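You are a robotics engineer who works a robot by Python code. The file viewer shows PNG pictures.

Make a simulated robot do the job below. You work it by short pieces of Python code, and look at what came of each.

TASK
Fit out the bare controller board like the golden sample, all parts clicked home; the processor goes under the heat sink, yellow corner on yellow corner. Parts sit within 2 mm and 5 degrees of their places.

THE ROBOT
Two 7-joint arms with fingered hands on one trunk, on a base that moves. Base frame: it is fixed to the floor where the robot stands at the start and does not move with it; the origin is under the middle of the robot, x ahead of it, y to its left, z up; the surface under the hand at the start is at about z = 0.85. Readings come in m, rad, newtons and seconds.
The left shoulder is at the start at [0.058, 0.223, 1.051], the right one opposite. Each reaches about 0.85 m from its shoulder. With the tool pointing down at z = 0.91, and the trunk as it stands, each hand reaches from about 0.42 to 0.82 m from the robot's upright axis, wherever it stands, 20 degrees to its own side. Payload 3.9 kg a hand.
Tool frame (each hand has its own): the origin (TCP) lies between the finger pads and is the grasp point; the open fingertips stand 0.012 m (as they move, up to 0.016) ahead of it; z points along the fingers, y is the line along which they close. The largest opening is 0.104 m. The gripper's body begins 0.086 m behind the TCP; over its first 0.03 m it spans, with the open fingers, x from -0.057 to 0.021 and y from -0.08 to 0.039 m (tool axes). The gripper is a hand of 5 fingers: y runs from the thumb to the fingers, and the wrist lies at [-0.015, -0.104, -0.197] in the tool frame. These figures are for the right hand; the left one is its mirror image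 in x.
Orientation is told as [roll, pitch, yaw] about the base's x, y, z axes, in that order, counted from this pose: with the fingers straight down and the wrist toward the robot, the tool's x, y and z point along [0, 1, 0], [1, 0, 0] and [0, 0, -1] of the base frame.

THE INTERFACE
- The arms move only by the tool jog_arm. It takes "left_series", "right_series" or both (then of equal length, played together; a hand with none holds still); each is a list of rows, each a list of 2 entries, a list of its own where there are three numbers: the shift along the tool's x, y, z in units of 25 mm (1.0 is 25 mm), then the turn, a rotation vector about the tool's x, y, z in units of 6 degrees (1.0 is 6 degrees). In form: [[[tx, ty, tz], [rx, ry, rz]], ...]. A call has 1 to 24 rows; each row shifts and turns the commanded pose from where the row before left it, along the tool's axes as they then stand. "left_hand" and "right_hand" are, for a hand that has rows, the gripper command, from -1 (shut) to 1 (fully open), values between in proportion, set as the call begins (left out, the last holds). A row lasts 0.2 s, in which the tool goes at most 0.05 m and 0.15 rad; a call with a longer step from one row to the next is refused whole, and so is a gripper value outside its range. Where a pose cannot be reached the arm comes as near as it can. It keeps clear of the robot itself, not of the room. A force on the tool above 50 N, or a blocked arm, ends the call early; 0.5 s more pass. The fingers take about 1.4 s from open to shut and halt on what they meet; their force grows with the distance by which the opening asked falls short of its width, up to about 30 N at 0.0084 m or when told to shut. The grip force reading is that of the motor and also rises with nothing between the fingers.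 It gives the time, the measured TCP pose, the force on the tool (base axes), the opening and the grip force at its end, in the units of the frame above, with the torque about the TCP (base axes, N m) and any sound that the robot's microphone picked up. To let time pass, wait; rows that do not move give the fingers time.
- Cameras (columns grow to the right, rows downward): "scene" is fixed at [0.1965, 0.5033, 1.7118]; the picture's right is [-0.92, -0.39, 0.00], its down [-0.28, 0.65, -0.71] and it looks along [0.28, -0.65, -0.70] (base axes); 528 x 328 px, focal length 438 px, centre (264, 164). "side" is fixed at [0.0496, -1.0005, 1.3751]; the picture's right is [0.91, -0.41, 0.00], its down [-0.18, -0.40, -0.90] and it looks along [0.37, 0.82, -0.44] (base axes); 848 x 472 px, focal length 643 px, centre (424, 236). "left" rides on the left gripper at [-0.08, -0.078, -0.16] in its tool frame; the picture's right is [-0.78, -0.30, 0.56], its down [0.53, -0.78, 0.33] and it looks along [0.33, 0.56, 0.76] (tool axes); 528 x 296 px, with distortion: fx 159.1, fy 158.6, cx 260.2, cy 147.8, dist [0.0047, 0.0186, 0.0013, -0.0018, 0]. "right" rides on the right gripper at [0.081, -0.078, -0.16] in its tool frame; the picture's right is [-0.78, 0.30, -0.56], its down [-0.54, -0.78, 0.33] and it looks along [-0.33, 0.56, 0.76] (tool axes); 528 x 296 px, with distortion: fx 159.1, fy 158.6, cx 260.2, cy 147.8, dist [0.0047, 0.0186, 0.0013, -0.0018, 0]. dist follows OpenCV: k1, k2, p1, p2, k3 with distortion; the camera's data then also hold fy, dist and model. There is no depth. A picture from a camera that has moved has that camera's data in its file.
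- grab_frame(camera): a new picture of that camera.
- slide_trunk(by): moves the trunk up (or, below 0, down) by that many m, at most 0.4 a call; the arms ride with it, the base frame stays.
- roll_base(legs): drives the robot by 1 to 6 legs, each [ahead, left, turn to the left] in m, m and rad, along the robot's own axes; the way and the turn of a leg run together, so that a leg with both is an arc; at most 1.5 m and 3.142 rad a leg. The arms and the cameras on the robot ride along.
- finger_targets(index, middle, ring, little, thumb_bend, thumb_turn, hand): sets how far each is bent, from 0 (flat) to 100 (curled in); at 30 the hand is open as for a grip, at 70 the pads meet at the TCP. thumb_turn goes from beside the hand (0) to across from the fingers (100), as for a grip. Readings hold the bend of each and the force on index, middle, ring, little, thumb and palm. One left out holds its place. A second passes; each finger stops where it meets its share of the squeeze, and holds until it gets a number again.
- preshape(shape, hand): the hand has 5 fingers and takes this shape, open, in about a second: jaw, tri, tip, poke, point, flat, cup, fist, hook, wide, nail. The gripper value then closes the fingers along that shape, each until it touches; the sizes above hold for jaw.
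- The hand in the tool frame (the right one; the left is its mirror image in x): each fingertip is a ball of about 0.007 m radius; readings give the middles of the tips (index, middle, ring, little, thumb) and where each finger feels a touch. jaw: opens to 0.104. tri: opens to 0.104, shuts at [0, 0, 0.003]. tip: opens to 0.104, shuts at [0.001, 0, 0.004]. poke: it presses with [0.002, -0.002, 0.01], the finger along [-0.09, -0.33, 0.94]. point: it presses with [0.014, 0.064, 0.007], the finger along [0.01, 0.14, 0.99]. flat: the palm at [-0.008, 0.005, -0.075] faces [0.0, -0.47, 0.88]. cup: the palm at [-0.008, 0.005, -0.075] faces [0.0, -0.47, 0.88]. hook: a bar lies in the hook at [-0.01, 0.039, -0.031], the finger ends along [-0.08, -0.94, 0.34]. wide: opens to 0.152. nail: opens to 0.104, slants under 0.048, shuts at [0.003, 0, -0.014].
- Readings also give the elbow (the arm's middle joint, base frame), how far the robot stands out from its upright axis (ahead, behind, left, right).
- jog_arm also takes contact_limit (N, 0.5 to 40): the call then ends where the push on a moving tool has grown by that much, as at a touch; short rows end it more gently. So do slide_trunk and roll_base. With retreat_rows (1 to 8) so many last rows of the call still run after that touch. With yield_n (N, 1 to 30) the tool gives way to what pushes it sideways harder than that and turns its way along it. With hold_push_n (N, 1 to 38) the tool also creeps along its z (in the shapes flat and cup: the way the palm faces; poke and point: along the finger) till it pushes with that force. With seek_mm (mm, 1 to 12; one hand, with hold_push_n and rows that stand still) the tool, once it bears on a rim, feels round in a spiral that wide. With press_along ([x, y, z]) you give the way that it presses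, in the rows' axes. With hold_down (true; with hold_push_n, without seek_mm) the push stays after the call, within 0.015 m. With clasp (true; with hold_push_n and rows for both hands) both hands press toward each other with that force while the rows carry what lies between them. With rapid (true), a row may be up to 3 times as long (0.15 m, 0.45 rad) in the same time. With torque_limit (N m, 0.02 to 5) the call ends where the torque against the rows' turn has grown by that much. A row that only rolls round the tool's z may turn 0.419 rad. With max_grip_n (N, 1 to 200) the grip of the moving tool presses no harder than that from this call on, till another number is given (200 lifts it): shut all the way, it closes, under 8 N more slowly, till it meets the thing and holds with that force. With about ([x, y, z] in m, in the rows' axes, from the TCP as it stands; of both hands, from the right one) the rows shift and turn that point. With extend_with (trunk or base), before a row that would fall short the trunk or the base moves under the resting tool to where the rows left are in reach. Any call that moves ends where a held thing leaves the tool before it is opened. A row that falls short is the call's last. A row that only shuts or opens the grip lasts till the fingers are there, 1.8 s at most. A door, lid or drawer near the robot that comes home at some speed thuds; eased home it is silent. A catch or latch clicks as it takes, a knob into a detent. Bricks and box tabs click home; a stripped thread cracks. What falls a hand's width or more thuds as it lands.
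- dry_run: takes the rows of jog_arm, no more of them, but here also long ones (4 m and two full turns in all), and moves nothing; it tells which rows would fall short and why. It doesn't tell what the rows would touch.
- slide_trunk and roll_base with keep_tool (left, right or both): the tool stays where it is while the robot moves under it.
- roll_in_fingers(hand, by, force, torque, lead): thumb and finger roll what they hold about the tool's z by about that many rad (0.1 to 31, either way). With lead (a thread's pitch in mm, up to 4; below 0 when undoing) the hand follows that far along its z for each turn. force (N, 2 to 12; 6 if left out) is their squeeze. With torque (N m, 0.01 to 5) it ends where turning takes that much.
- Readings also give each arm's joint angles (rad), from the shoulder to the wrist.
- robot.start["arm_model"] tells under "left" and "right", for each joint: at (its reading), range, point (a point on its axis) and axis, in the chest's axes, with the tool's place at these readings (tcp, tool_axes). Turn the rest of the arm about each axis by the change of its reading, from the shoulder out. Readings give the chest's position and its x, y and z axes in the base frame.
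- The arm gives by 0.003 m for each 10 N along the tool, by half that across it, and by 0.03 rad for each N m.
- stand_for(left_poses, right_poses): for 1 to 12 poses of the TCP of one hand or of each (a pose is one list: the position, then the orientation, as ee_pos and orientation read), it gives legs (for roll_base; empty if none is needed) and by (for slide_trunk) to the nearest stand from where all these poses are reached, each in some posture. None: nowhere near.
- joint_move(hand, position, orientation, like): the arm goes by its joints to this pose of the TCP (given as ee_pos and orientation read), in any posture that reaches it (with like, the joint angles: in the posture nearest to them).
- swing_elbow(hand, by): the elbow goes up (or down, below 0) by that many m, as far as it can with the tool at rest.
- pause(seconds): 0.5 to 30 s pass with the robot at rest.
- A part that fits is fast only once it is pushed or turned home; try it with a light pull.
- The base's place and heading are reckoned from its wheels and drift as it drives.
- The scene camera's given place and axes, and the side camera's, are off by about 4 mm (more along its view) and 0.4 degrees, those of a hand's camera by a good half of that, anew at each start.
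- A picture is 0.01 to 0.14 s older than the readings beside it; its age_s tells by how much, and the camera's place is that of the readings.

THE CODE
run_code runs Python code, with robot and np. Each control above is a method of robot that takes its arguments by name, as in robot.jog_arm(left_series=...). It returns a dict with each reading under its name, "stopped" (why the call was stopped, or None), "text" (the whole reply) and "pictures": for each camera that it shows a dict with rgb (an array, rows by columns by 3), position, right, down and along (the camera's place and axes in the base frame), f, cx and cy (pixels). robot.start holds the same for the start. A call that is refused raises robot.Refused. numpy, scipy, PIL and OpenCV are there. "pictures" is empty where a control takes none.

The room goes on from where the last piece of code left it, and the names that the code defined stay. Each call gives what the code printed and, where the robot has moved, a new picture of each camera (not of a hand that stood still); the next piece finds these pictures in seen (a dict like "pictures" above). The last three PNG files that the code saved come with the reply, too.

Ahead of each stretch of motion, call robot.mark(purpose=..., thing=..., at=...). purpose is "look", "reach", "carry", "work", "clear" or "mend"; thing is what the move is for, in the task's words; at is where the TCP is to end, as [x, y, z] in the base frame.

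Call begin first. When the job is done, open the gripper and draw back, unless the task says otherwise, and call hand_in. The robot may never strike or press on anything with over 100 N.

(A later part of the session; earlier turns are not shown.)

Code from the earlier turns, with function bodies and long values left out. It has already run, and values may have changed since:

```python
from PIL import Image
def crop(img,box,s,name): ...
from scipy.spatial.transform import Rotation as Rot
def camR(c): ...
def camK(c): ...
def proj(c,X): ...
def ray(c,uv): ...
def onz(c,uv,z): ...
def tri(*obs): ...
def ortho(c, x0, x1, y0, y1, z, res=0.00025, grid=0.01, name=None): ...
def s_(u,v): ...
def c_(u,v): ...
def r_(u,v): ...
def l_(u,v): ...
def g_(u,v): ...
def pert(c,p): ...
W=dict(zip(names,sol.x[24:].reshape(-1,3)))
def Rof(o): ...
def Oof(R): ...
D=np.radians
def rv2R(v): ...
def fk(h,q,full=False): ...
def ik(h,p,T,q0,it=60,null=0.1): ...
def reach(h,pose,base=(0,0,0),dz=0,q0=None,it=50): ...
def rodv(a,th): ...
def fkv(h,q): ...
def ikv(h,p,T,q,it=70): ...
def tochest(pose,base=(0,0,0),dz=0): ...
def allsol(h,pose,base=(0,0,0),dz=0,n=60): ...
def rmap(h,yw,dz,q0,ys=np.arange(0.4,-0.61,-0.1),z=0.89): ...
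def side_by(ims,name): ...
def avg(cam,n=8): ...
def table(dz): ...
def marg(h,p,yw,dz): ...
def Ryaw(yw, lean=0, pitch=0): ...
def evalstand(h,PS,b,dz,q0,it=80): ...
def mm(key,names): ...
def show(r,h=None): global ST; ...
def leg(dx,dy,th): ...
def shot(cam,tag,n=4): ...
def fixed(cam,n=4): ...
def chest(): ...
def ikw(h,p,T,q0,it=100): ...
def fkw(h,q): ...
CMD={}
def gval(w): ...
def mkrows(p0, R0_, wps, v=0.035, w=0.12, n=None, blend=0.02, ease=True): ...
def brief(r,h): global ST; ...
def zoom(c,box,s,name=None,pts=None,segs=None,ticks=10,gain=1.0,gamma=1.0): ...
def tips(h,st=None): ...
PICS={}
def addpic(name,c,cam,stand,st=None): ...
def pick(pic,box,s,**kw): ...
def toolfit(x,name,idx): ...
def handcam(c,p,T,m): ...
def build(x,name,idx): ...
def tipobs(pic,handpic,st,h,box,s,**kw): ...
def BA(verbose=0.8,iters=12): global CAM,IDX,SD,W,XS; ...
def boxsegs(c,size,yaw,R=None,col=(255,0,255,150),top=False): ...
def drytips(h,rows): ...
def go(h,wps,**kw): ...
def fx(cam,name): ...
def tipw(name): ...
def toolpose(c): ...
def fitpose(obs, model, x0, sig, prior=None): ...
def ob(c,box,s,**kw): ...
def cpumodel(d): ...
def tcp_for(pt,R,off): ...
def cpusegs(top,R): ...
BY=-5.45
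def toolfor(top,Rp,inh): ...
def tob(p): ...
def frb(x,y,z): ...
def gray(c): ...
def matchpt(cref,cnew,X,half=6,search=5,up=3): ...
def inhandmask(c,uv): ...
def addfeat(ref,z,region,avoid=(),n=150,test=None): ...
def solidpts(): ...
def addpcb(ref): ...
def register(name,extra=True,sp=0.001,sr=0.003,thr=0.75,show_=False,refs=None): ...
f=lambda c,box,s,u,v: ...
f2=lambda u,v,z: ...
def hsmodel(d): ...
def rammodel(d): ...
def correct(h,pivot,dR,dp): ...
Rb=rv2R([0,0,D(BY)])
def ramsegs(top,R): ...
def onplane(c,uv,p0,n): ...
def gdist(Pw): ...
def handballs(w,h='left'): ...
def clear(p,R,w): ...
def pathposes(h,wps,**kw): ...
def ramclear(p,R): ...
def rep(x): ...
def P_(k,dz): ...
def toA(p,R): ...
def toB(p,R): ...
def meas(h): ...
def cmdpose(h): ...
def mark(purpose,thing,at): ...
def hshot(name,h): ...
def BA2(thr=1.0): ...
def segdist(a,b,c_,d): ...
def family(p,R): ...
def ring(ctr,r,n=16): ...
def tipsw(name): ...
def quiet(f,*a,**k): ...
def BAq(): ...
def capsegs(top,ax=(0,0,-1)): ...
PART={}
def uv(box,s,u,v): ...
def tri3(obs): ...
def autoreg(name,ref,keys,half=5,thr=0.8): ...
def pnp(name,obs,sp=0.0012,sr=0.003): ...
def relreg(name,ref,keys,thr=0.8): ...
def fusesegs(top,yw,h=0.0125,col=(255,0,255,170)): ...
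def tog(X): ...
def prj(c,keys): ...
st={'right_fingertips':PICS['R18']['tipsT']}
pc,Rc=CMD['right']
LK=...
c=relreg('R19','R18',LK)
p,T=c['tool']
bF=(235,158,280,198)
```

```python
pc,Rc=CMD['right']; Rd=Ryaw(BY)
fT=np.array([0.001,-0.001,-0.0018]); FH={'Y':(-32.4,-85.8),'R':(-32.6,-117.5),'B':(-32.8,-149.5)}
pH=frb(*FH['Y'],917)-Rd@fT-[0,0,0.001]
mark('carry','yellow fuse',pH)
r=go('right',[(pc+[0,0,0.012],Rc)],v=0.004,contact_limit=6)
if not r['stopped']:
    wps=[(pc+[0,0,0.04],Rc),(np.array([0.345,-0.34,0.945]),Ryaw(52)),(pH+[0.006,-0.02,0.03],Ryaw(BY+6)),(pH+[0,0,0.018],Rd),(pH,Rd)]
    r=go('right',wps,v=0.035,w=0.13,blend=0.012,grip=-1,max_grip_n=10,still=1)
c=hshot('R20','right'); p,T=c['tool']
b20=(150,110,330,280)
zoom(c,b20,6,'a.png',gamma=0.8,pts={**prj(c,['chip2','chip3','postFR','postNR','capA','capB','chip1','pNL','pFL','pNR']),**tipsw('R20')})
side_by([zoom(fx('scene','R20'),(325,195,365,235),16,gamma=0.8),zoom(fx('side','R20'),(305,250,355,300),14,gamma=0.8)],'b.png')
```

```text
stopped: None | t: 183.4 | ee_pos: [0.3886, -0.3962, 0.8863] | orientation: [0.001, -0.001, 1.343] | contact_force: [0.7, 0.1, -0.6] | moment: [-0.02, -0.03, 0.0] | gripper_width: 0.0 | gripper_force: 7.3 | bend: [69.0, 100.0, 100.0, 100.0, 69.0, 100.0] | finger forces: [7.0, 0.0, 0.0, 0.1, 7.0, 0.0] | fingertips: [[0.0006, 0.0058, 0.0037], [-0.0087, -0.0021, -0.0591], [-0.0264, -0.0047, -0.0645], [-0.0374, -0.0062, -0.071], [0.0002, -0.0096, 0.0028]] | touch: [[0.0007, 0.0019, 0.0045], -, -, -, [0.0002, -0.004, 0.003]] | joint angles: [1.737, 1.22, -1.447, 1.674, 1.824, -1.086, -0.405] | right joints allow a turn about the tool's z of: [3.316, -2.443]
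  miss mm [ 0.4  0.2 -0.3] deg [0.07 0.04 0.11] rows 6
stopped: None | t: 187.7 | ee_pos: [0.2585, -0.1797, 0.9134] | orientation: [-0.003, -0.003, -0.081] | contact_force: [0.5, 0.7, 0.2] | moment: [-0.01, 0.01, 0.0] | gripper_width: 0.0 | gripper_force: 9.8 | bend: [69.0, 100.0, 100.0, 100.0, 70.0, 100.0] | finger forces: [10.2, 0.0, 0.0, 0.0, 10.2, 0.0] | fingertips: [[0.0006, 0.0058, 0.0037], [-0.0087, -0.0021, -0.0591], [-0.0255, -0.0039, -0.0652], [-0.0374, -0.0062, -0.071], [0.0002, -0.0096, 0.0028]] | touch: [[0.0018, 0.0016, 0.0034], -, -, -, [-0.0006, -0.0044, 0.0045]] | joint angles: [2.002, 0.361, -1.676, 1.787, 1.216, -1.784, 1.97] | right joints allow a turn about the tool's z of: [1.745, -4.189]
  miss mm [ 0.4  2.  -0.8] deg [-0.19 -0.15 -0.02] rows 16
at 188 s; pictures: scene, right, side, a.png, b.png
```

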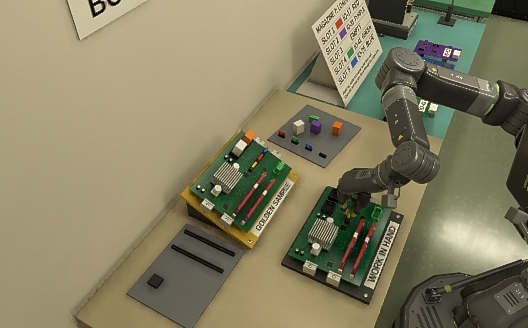

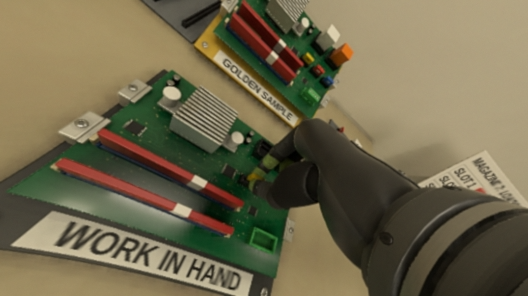

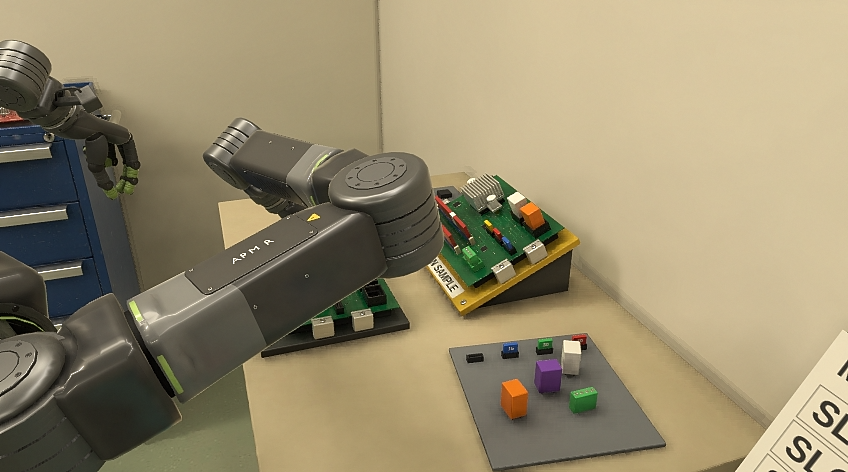

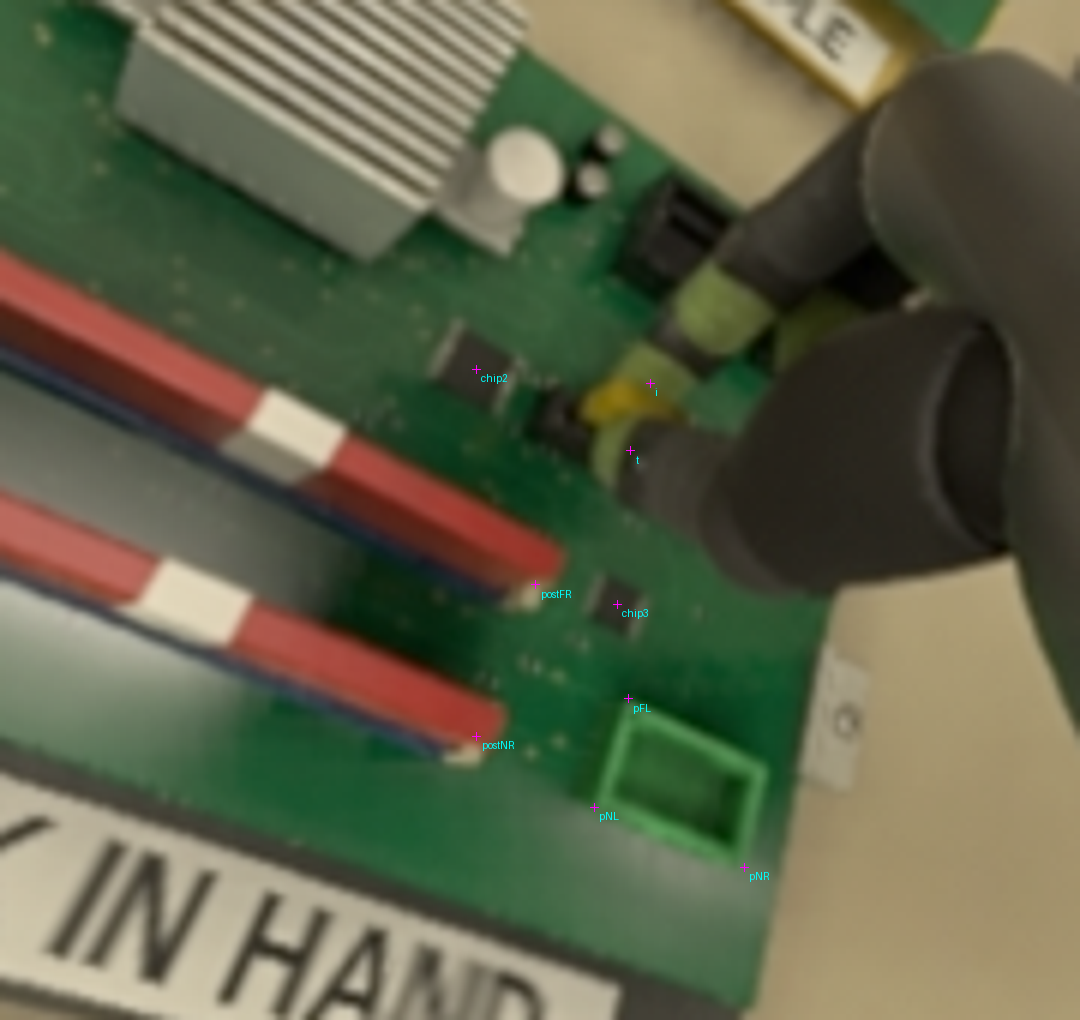

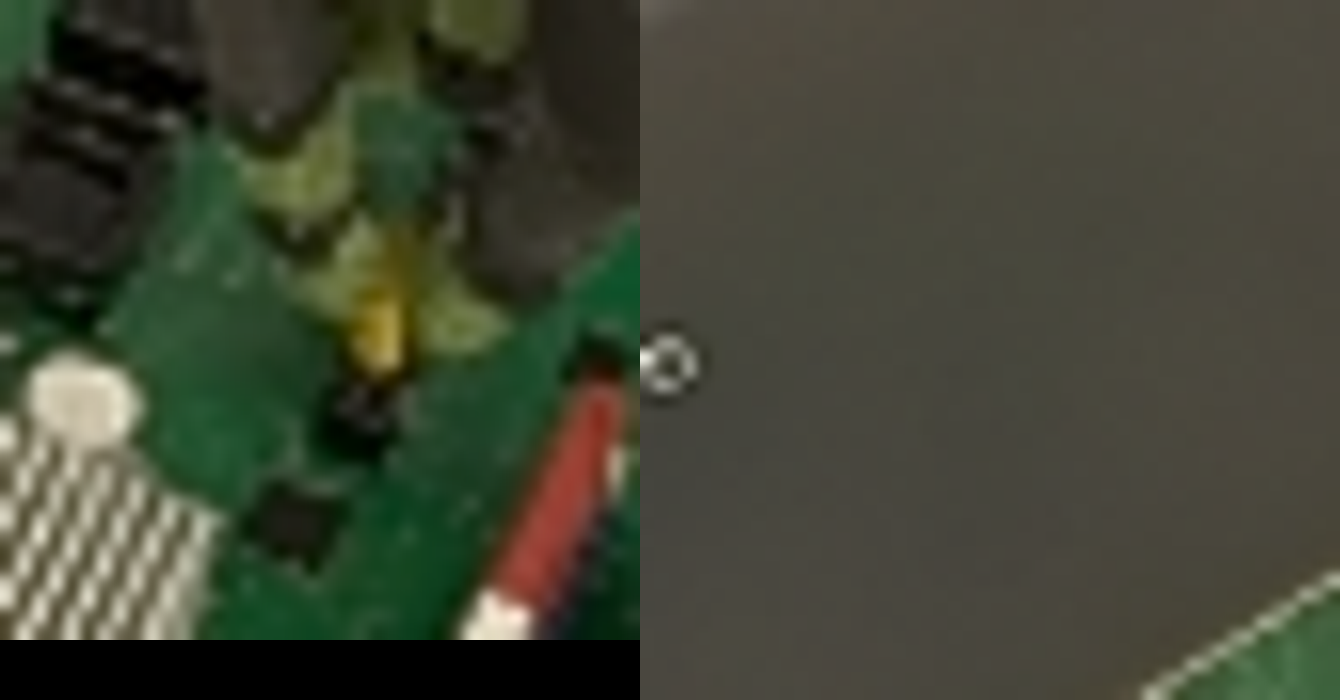

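```python
pick('R20',b20,6,chip2=(476,368),chip3=(617,604),capC=(610,138),capD=(593,180),pFL=(628,699),pNL=(594,806),pNR=(746,868),pFR=(770,768),clampR2=(846,722),pcbNR=(752,1014))
BAq(); c=CAM['R20']; p,T=c['tool']; print('tool-cmd',np.round((p-CMD['right'][0])*1000,1),'fuse top',tob(p+T@fT))
c={**c,'rgb':avg('right',12)['rgb']}; sc={**CAM['scene'],'rgb':avg('scene',16)['rgb']}
def fusebox(top,R,blade=0.007):
    s=boxsegs(top-R@[0,0,0.00625],[0.005,0.019,0.0125],0,R=R)
    for y in(-0.0046,0.0046): s+=[(top+R@[0,y+a,-0.0125],top+R@[0,y+a,-0.0125-blade],(0,255,255,200)) for a in(-0.0026,0.0026)]
    return s
def holdsegs(k): return [(a,b,(255,255,0,160)) for a,b,*_ in boxsegs(frb(*FH[k],886.4),[0.0105,0.0233,0.009],0,R=Rb)]
Rh=rv2R([0,0,D(BY)])
segs=fusebox(p+T@fT,Rh)+holdsegs('Y')
bF=(230,158,275,198)
side_by([zoom(c,bF,16,gamma=0.6,segs=segs),zoom(c,bF,16,gamma=0.6)],'a.png')
side_by([zoom(sc,(338,204,360,228),28,gamma=0.7,segs=segs),zoom(sc,(338,204,360,228),28,gamma=0.7)],'b.png')
cl=hshot('L41','left'); Image.fromarray(cl['rgb']).resize((1056,592),Image.BICUBIC).save('c.png')
```

```text
right [ 1.8 -0.1  1.7 -2.8 -1.9  2.9] +- [0.3 0.3 0.3 0.9 0.9 1.1]
st2 [  6.5   1.  -14.2] +- [0.5 0.6 1.3]
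R2 [ 0.3 -0.2 -0.4  0.2  0.2  0.2]
R3 [-0.3 -0.2  0.5 -0.   0.2 -0.4]
R4 [ 0.1 -0.1 -0.  -0.5 -0.1  0.6]
R5 [ 0.1 -0.7 -0.  -0.1  0.2  0.2]
R7 [ 0.3  0.1  0.4  0.5 -0.5 -0.4]
R10 [-0.1  0.7  0.6  0.4  0.4 -0.9]
R13 [-0.6  0.6  0.6 -0.3  0.3 -0.1]
R18 [ 0.7  0.2  0.3  0.1 -0.1 -0.2]
R20 [ 0.1 -0.3 -0.6 -0.1 -0.   0.6]
  off pcbFL R3 [-1.5  0.1]
  off r1NL L16 [-1.5 -1. ]
rms px 0.28586287155375084
0], [-0.6, 0.2], [0.3, -2.5], [-0.7, 0.2], [-0.6, -0.3], [-1.0, -0.1], [0.1, 0.3], [-0.1, 0.2], [-0.4, 0.1], [-0.4, 0.0], [-0.8, 0.2], [-0.5, 0.2], [-0.5, 0.3]]
tool-cmd [ 0.3  0.7 -0.9] fuse top [-32.1 -85.2 915.1]
at 188 s; pictures: a.png, b.png, c.png
```

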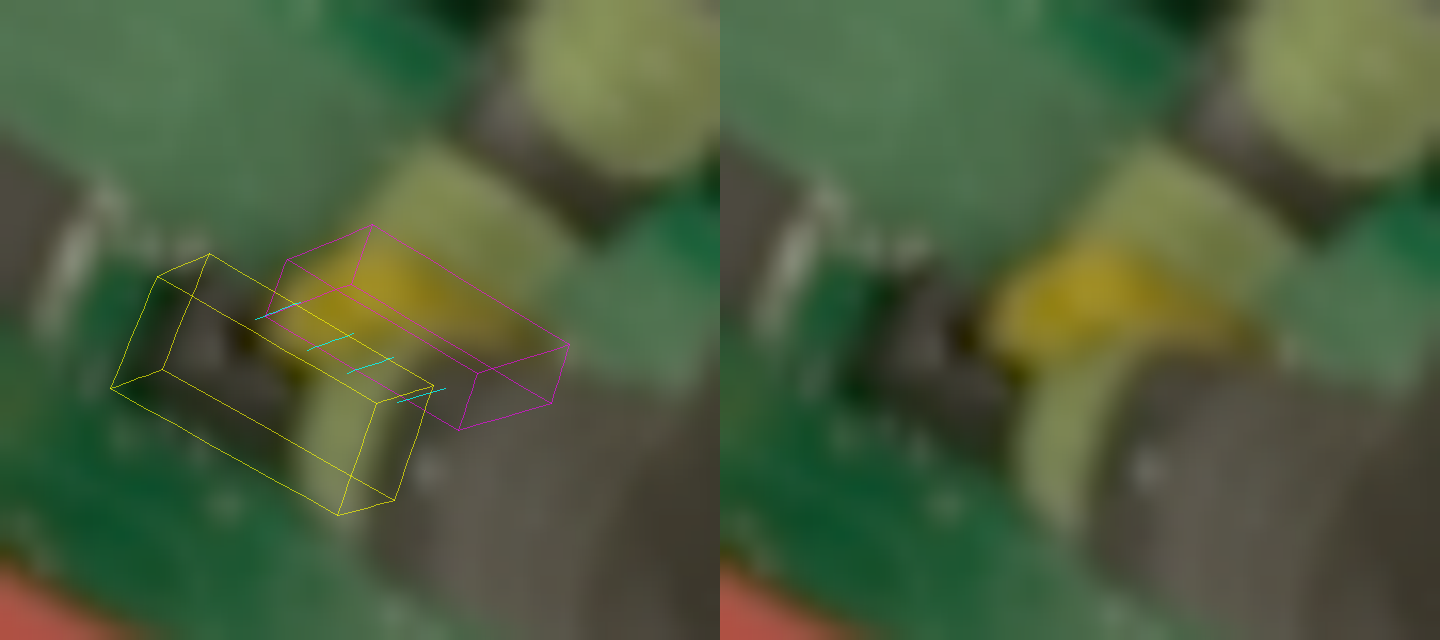

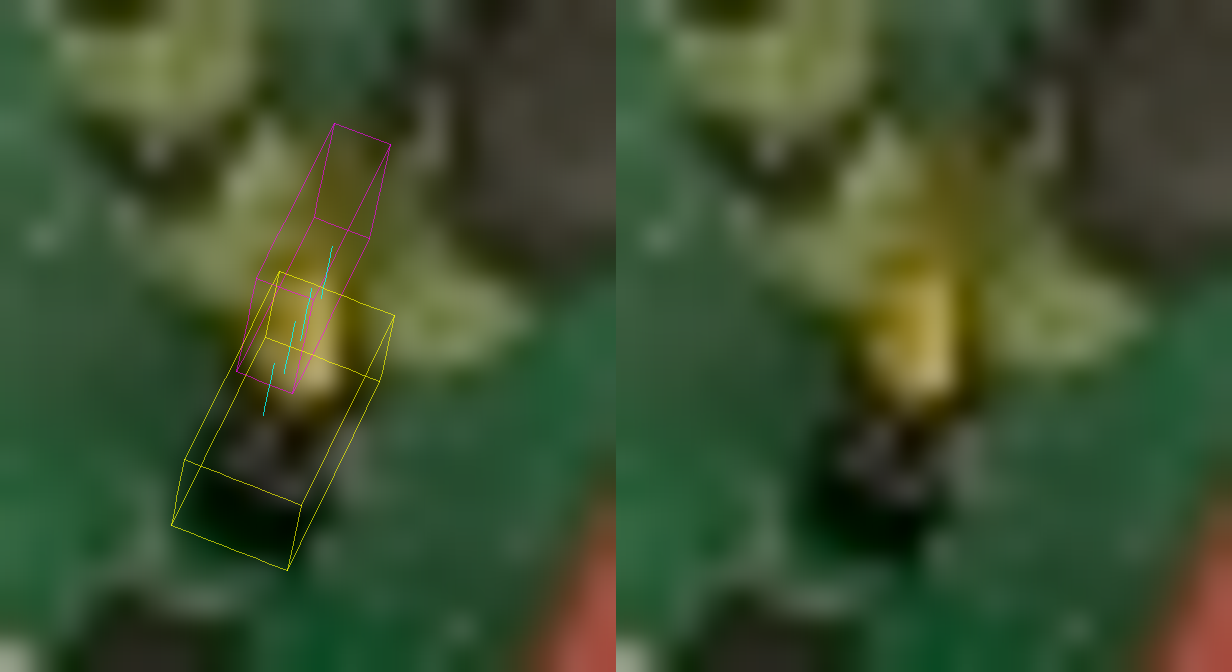

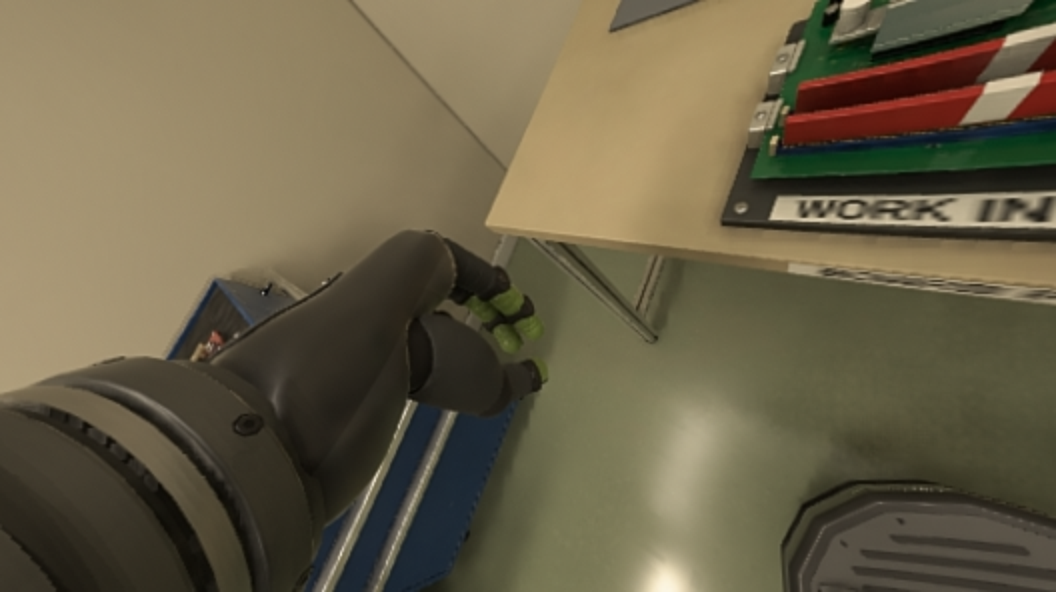

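```python
def nullpath(h,q,step,n):
    out=[]; q=np.array(q,float); p0,T0,_=fkw(h,q)
    for i in range(n):
        J=np.zeros((6,7)); p,T,pts=fkw(h,q)
        for j in range(7):
            d=q.copy(); d[j]+=1e-5; p2,T2,_=fkw(h,d); J[:,j]=np.r_[p2-p,0.3*Rot.from_matrix(T2@T.T).as_rotvec()]/1e-5
        nv=np.linalg.svd(J)[2][-1]; e=fkw(h,q+1e-4*nv)[2][3][2]-pts[3][2]; nv*=np.sign(e)
        q=q+step*nv+np.linalg.pinv(J)@np.r_[p0-p,0.3*Rot.from_matrix(T0@T.T).as_rotvec()]; out.append(q.copy())
    return out
print(ST['right_elbow']); camB=toB(CAM['side']['position'],np.eye(3))[0]; tB=toB(frb(-32.4,-85.8,915),np.eye(3))[0]
for q in [np.array(ST['right_joint angles'])]+nullpath('right',ST['right_joint angles'],0.06,24)[2::3]:
    pts=fkw('right',q)[2]; print(np.round(pts[3],3),np.round(q,2),round(segdist(camB,tB,pts[1],pts[3]),3),round(segdist(camB,tB,pts[3],pts[5]),3))
```

```text
[0.2416, -0.4752, 1.1271]
[ 0.241 -0.474  1.127] [ 2.    0.36 -1.68  1.79  1.22 -1.78  1.97] 0.02 0.074
[ 0.234 -0.474  1.152] [ 2.09  0.35 -1.78  1.79  1.29 -1.7   2.  ] 0.037 0.087
[ 0.224 -0.472  1.177] [ 2.18  0.33 -1.89  1.79  1.36 -1.61  2.02] 0.053 0.101
[ 0.212 -0.469  1.2  ] [ 2.26  0.29 -1.99  1.79  1.42 -1.52  2.04] 0.072 0.117
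[ 0.197 -0.463  1.223] [ 2.35  0.25 -2.09  1.79  1.49 -1.42  2.05] 0.089 0.134
[ 0.179 -0.457  1.244] [ 2.42  0.21 -2.19  1.79  1.56 -1.32  2.05] 0.107 0.154
[ 0.16  -0.448  1.263] [ 2.5   0.15 -2.28  1.79  1.64 -1.23  2.05] 0.125 0.174
[ 0.139 -0.438  1.279] [ 2.57  0.09 -2.37  1.79  1.71 -1.13  2.04] 0.143 0.188
[ 0.116 -0.426  1.292] [ 2.63  0.02 -2.46  1.79  1.8  -1.03  2.02] 0.159 0.188
at 188 s; pictures: none, as the robot has not moved
```

```python
mark('look','yellow fuse over its holder',CMD['right'][0])
r=robot.swing_elbow(hand='right',by=0.09); brief(r,'right'); print(ST['right_elbow'])
old=CMD['right']; CMD['right']=cmdpose('right'); print(np.round((CMD['right'][0]-old[0])*1000,1))
c=hshot('R21','right')
BK=['chip2','chip3','capC','capD','pFL','pNL','pNR','pFR','clampR2','chip1','capA','capB','postFR','postNR','gscrL','gNL','glab1','glab2','gwhite','gorange','pcbNR','scrNR','pcbFL','baseFL',frb(0,-40.3,913),frb(0,41.2,913),frb(-66.9,-26.5,915.5),frb(-93.9,-26.5,915.5),frb(-66.9,55.5,915.5),frb(-93.9,55.5,915.5),frb(-66.9,-77.4,915.5),frb(-93.9,-77.4,915.5)]
c=relreg('R21','R20',BK); p,T=c['tool']; print('fuse top',tob(p+T@fT))
sd={**CAM['side'],'rgb':avg('side',12)['rgb']}
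segs=fusebox(p+T@fT,Rh)+holdsegs('Y')
side_by([zoom(sd,(313,255,343,295),22,gamma=0.7,segs=segs),zoom(sd,(313,255,343,295),22,gamma=0.7)],'b.png')
```

```text
stopped: None | t: 188.9 | ee_pos: [0.2586, -0.1813, 0.9132] | orientation: [-0.003, -0.003, -0.081] | contact_force: [1.2, 0.2, 1.1] | moment: [0.01, 0.01, 0.0] | gripper_width: 0.0 | gripper_force: 10.5 | bend: [69.0, 100.0, 100.0, 100.0, 70.0, 100.0] | finger forces: [10.1, 0.0, 0.1, 0.0, 10.2, 0.0] | fingertips: [[0.0006, 0.0058, 0.0037], [-0.0087, -0.0021, -0.0591], [-0.0255, -0.0039, -0.0652], [-0.0374, -0.0062, -0.071], [0.0002, -0.0096, 0.0028]] | touch: [[0.0011, 0.0016, 0.0039], -, -, -, [-0.0002, -0.0044, 0.0028]] | joint angles: [2.299, 0.272, -2.049, 1.784, 1.456, -1.459, 2.046]
[0.2048, -0.4708, 1.2146]
[ 0.1 -0.2 -0.2]
pnp R21 16 median px 0.19 tool-cmd [ 0.7  0.7 -1.4] mrad [-1.5 -0.3 -0.6]
fuse top [-31.6 -85.3 914.3]
at 189 s; pictures: scene, side, b.png
```

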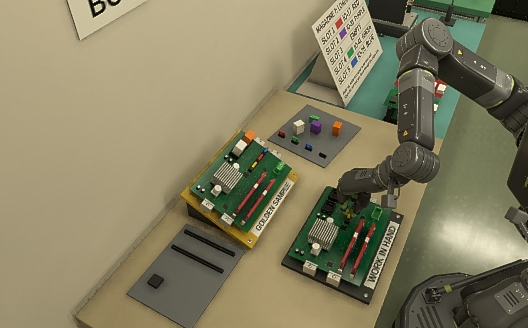

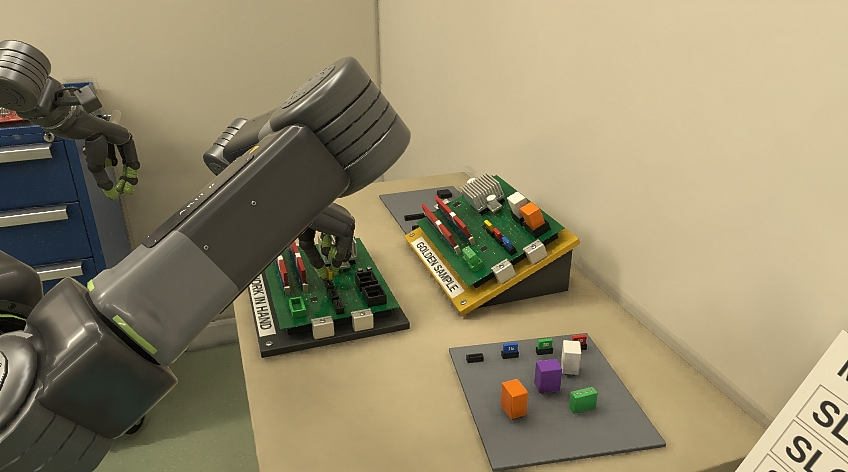

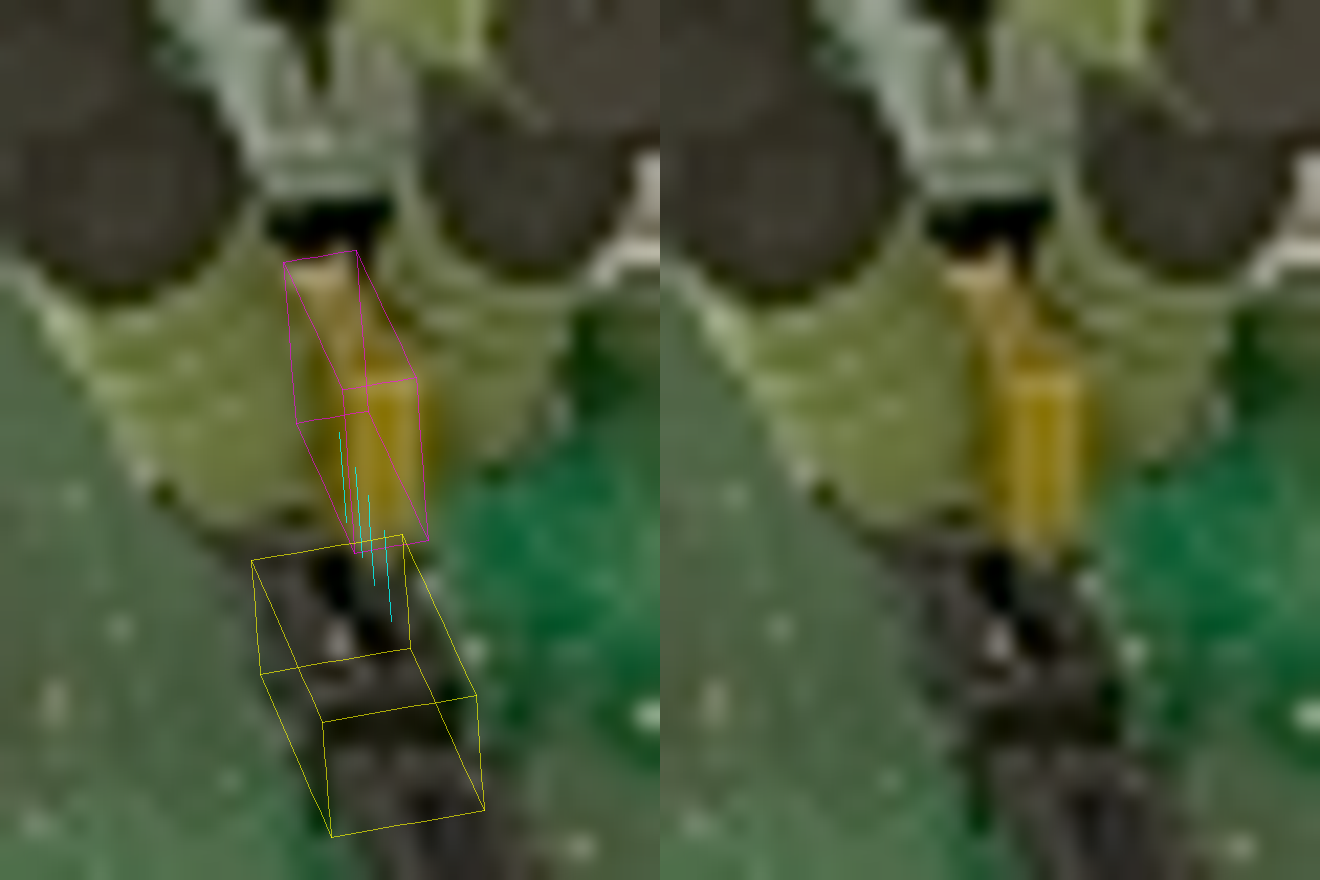

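```python
clean=np.mean([PICS[k]['side'].astype(float) for k in('R18','R19','R10','R11','R12')],0); s0={**CAM['side'],'rgb':clean.astype(np.uint8)}
segs=[]
for k in 'YRB':
    segs+=[(frb(FH[k][0]+a,FH[k][1]+b,891),frb(FH[k][0]+a2,FH[k][1]+b2,891),(255,255,0,200)) for (a,b),(a2,b2) in zip([(-5.25,-11.65),(5.25,-11.65),(5.25,11.65),(-5.25,11.65)],[(5.25,-11.65),(5.25,11.65),(-5.25,11.65),(-5.25,-11.65)])]+[(frb(FH[k][0],FH[k][1]-8,891),frb(FH[k][0],FH[k][1]+8,891))]
side_by([zoom(s0,(318,272,350,318),20,gamma=0.5,segs=segs),zoom(s0,(318,272,350,318),20,gamma=0.5)],'a.png')
side_by([zoom(CAM['R7'],(248,205,306,250),12,gamma=0.5,segs=segs),zoom(CAM['R7'],(248,205,306,250),12,gamma=0.5)],'b.png')
cc=CAM['L37']; side_by([zoom(cc,(298,85,382,140),9,gamma=0.5,segs=segs),zoom(cc,(298,85,382,140),9,gamma=0.5)],'c.png')
```

```text
at 189 s; pictures: a.png, b.png, c.png
```

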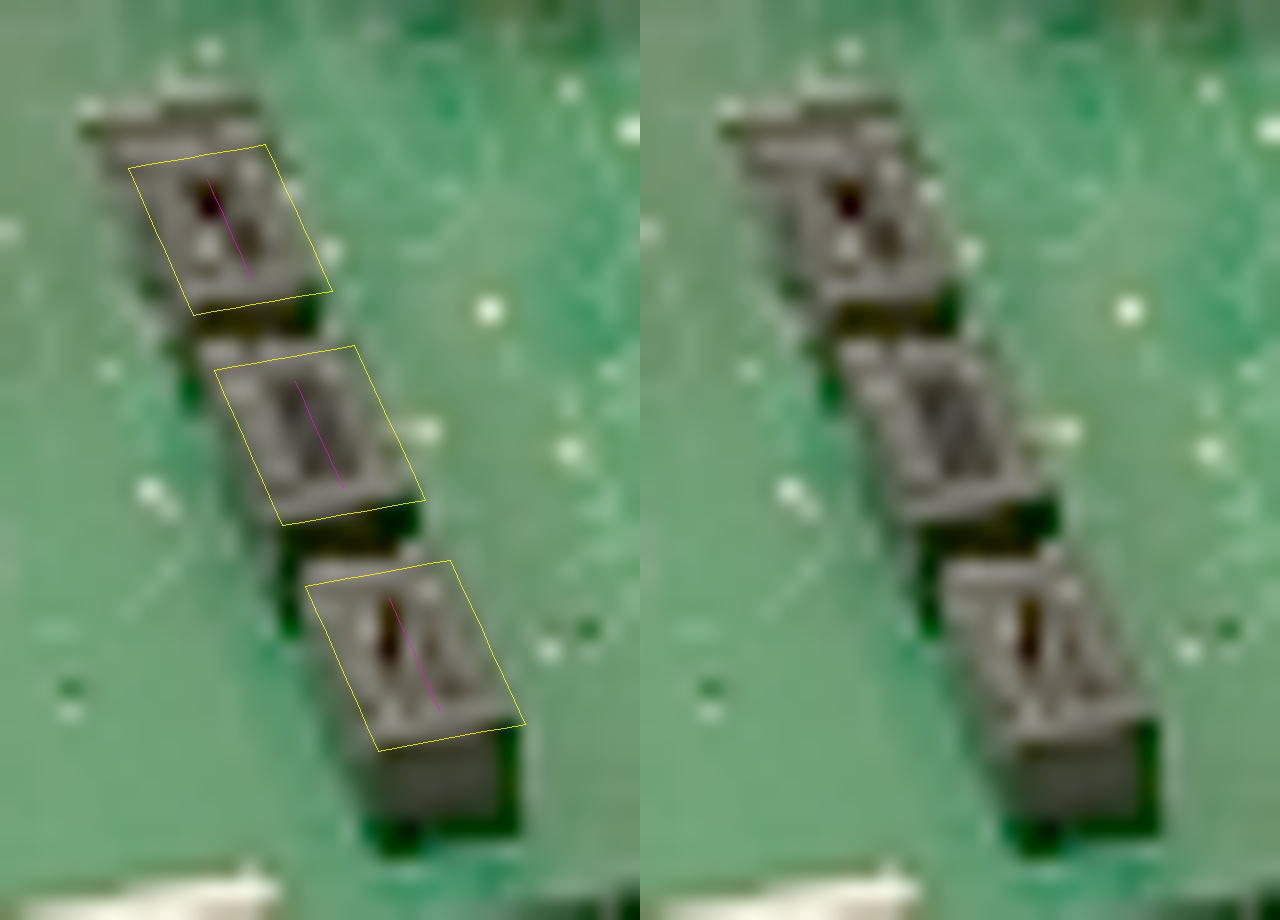

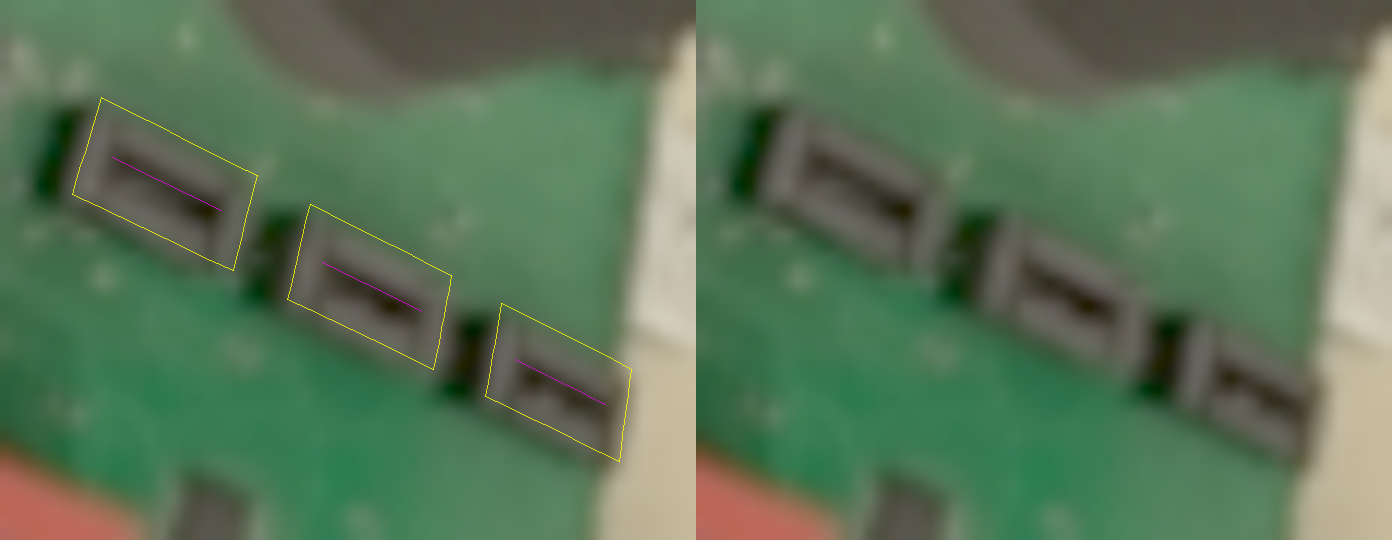

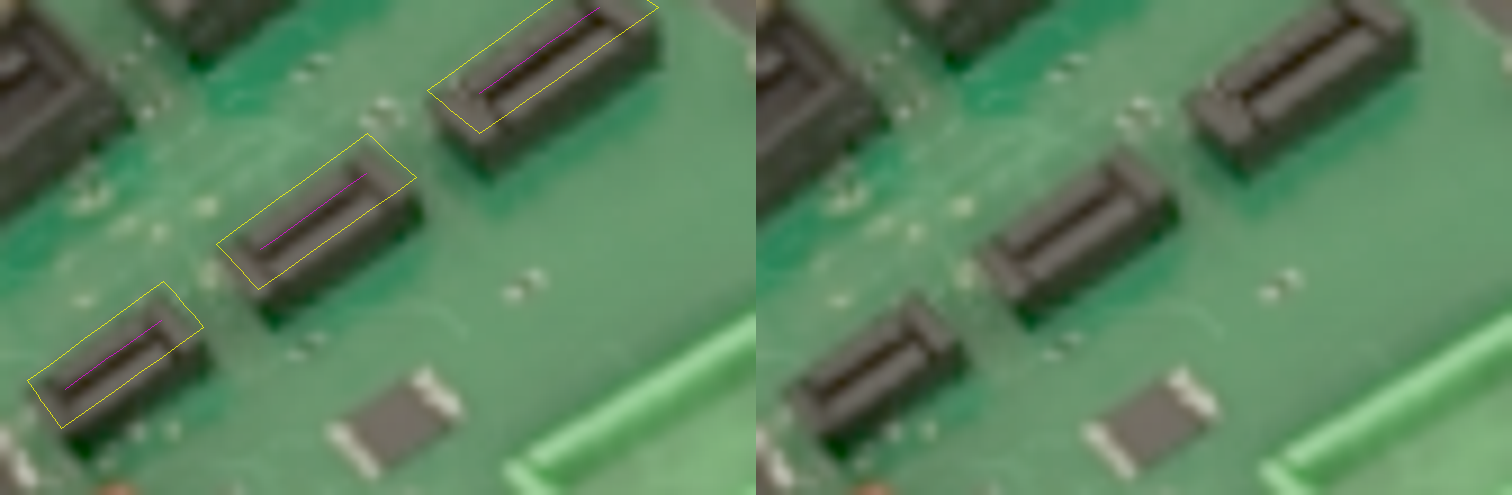

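```python
FH={'Y':(-33.0,-85.4),'R':(-33.1,-117.1),'B':(-33.2,-149.1)}
ey=Rb@[0,1,0]
tip=frb(-33.3,-85.3,894.8)
pc,Rc=correct('right',tip,rv2R(ey*D(-4.5)),frb(-33.0,-85.4,893.3)-tip); print(np.round((pc-CMD['right'][0])*1000,1),np.degrees(Oof(Rc)))
mark('carry','yellow fuse',pc-[0,0,0.01])
r=go('right',[(pc,Rc)],n=3,still=1)
c=hshot('R22','right'); c=relreg('R22','R20',BK); p,T=c['tool']; print('fuse top',tob(p+T@fT))
sd={**CAM['side'],'rgb':avg('side',12)['rgb']}
segs=fusebox(frb(*FH['Y'],912.8),Rh)+holdsegs('Y')
side_by([zoom(sd,(313,255,343,295),22,gamma=0.7,segs=segs),zoom(sd,(313,255,343,295),22,gamma=0.7)],'b.png')
side_by([zoom(c,bF,16,gamma=0.6,segs=segs),zoom(c,bF,16,gamma=0.6)],'a.png')
```

```text
[-1.2  0.  -1.4] [ 0.0033 -4.5171 -5.4737]
stopped: None | t: 190.0 | ee_pos: [0.257, -0.1814, 0.9124] | orientation: [-0.002, -0.079, -0.083] | contact_force: [0.7, 1.0, -0.6] | moment: [0.03, 0.01, -0.02] | gripper_width: 0.0 | gripper_force: 10.2 | bend: [69.0, 100.0, 100.0, 100.0, 70.0, 100.0] | finger forces: [10.1, 0.1, 0.1, 0.0, 10.1, 0.0] | fingertips: [[0.0006, 0.0058, 0.0037], [-0.0087, -0.0021, -0.0591], [-0.0255, -0.0039, -0.0652], [-0.0374, -0.0062, -0.071], [0.0002, -0.0096, 0.0028]] | touch: [[0.0015, 0.0024, 0.0039], -, -, -, [0.0002, -0.003, 0.0034]] | joint angles: [2.311, 0.241, -2.066, 1.82, 1.403, -1.485, 2.114] | right joints allow a turn about the tool's z of: [1.571, -4.363]
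  miss mm [-0.1  0.5 -0.2] deg [-0.12  0.   -0.1 ] rows 4
pnp R22 16 median px 0.27 tool-cmd [ 0.3  0.5 -0.1] mrad [-1.  -0.6 -0.5]
fuse top [-33.3 -85.7 914.2]
at 190 s; pictures: scene, right, side, b.png, a.png
```

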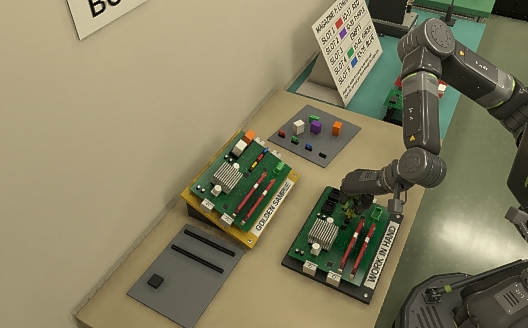

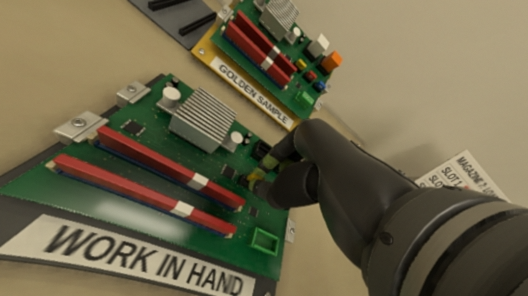

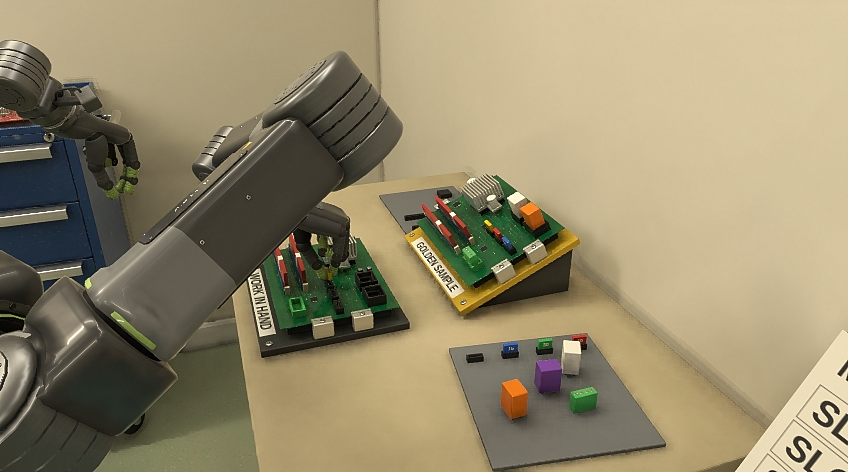

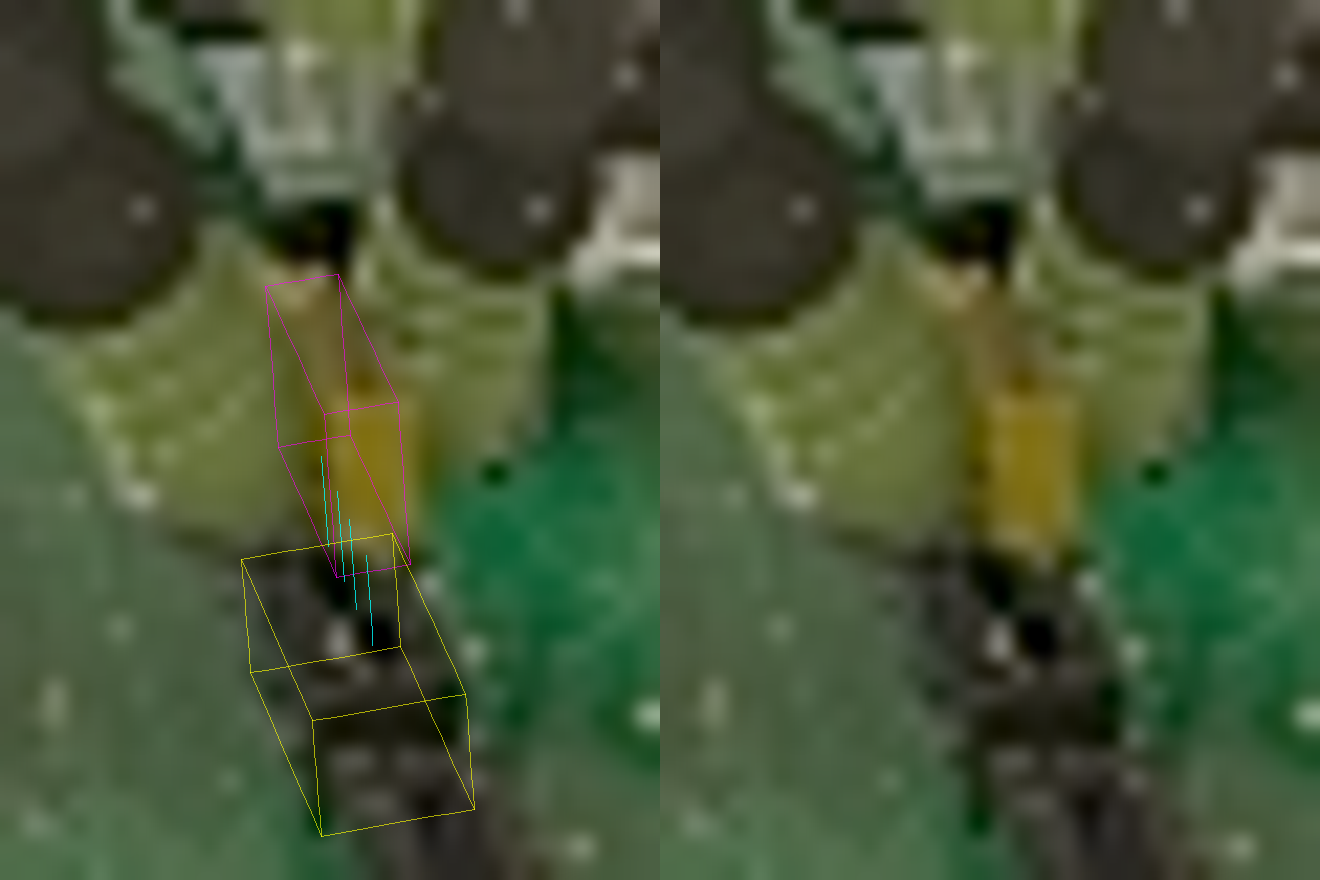

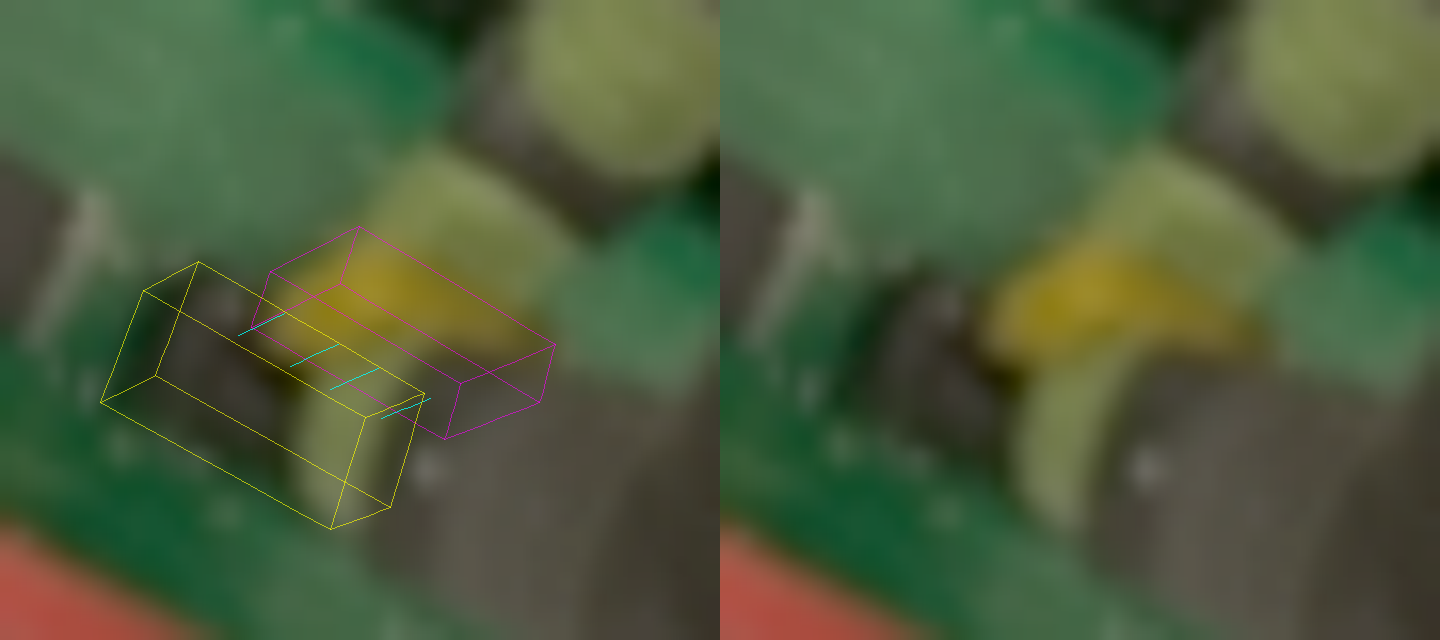

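```python
pc,Rc=CMD['right']
mark('work','yellow fuse',pc-[0,0,0.011])
r=go('right',[(pc-[0,0,0.014],Rc)],v=0.002,contact_limit=6)
c=hshot('R23','right'); c=relreg('R23','R20',BK); p,T=c['tool']; print('fuse top',tob(p+T@fT))
sd={**CAM['side'],'rgb':avg('side',12)['rgb']}
segs=fusebox(frb(*FH['Y'],903.3),Rh)
side_by([zoom(sd,(313,255,343,295),18,gamma=0.7,segs=segs),zoom(c,bF,16,gamma=0.6,segs=segs)],'b.png')
```

```text
stopped: stopped in row 7 (right hand): the force on the tool changed by as much as was asked; the commanded pose now lies on the row's line, as far along as the tool got | t: 191.9 | ee_pos: [0.2583, -0.181, 0.9078] | orientation: [-0.004, -0.079, -0.083] | contact_force: [0.2, 0.3, 2.8] | moment: [-0.04, 0.0, -0.01] | gripper_width: 0.0 | gripper_force: 9.8 | bend: [69.0, 100.0, 100.0, 100.0, 70.0, 100.0] | finger forces: [10.7, 0.1, 0.0, 0.0, 10.5, 0.0] | fingertips: [[0.0006, 0.0058, 0.0037], [-0.0087, -0.0021, -0.0591], [-0.0255, -0.0039, -0.0652], [-0.0374, -0.0062, -0.071], [0.0002, -0.0096, 0.0028]] | touch: [[0.001, 0.0019, 0.0041], -, -, -, [-0.0004, -0.0043, 0.0032]] | joint angles: [2.3, 0.241, -2.066, 1.822, 1.393, -1.485, 2.122] | right joints allow a turn about the tool's z of: [1.571, -4.363] | stopped in row 7 (right hand): the force on the tool changed by as much as was asked; the commanded pose now lies on the row's line, as far along as the tool got
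  miss mm [1.2 0.9 9.2] deg [-0.23  0.01 -0.11] rows 10
  cmd now [ 0.2612 -0.1844  0.9076] [ 0.01 -4.49 -5.49]
pnp R23 14 median px 0.36 tool-cmd [ 0.3  0.5 -0.2] mrad [-0.9 -5.2  0.1]
fuse top [-33.2 -85.6 909.1]
at 192 s; pictures: scene, right, side, b.png
```

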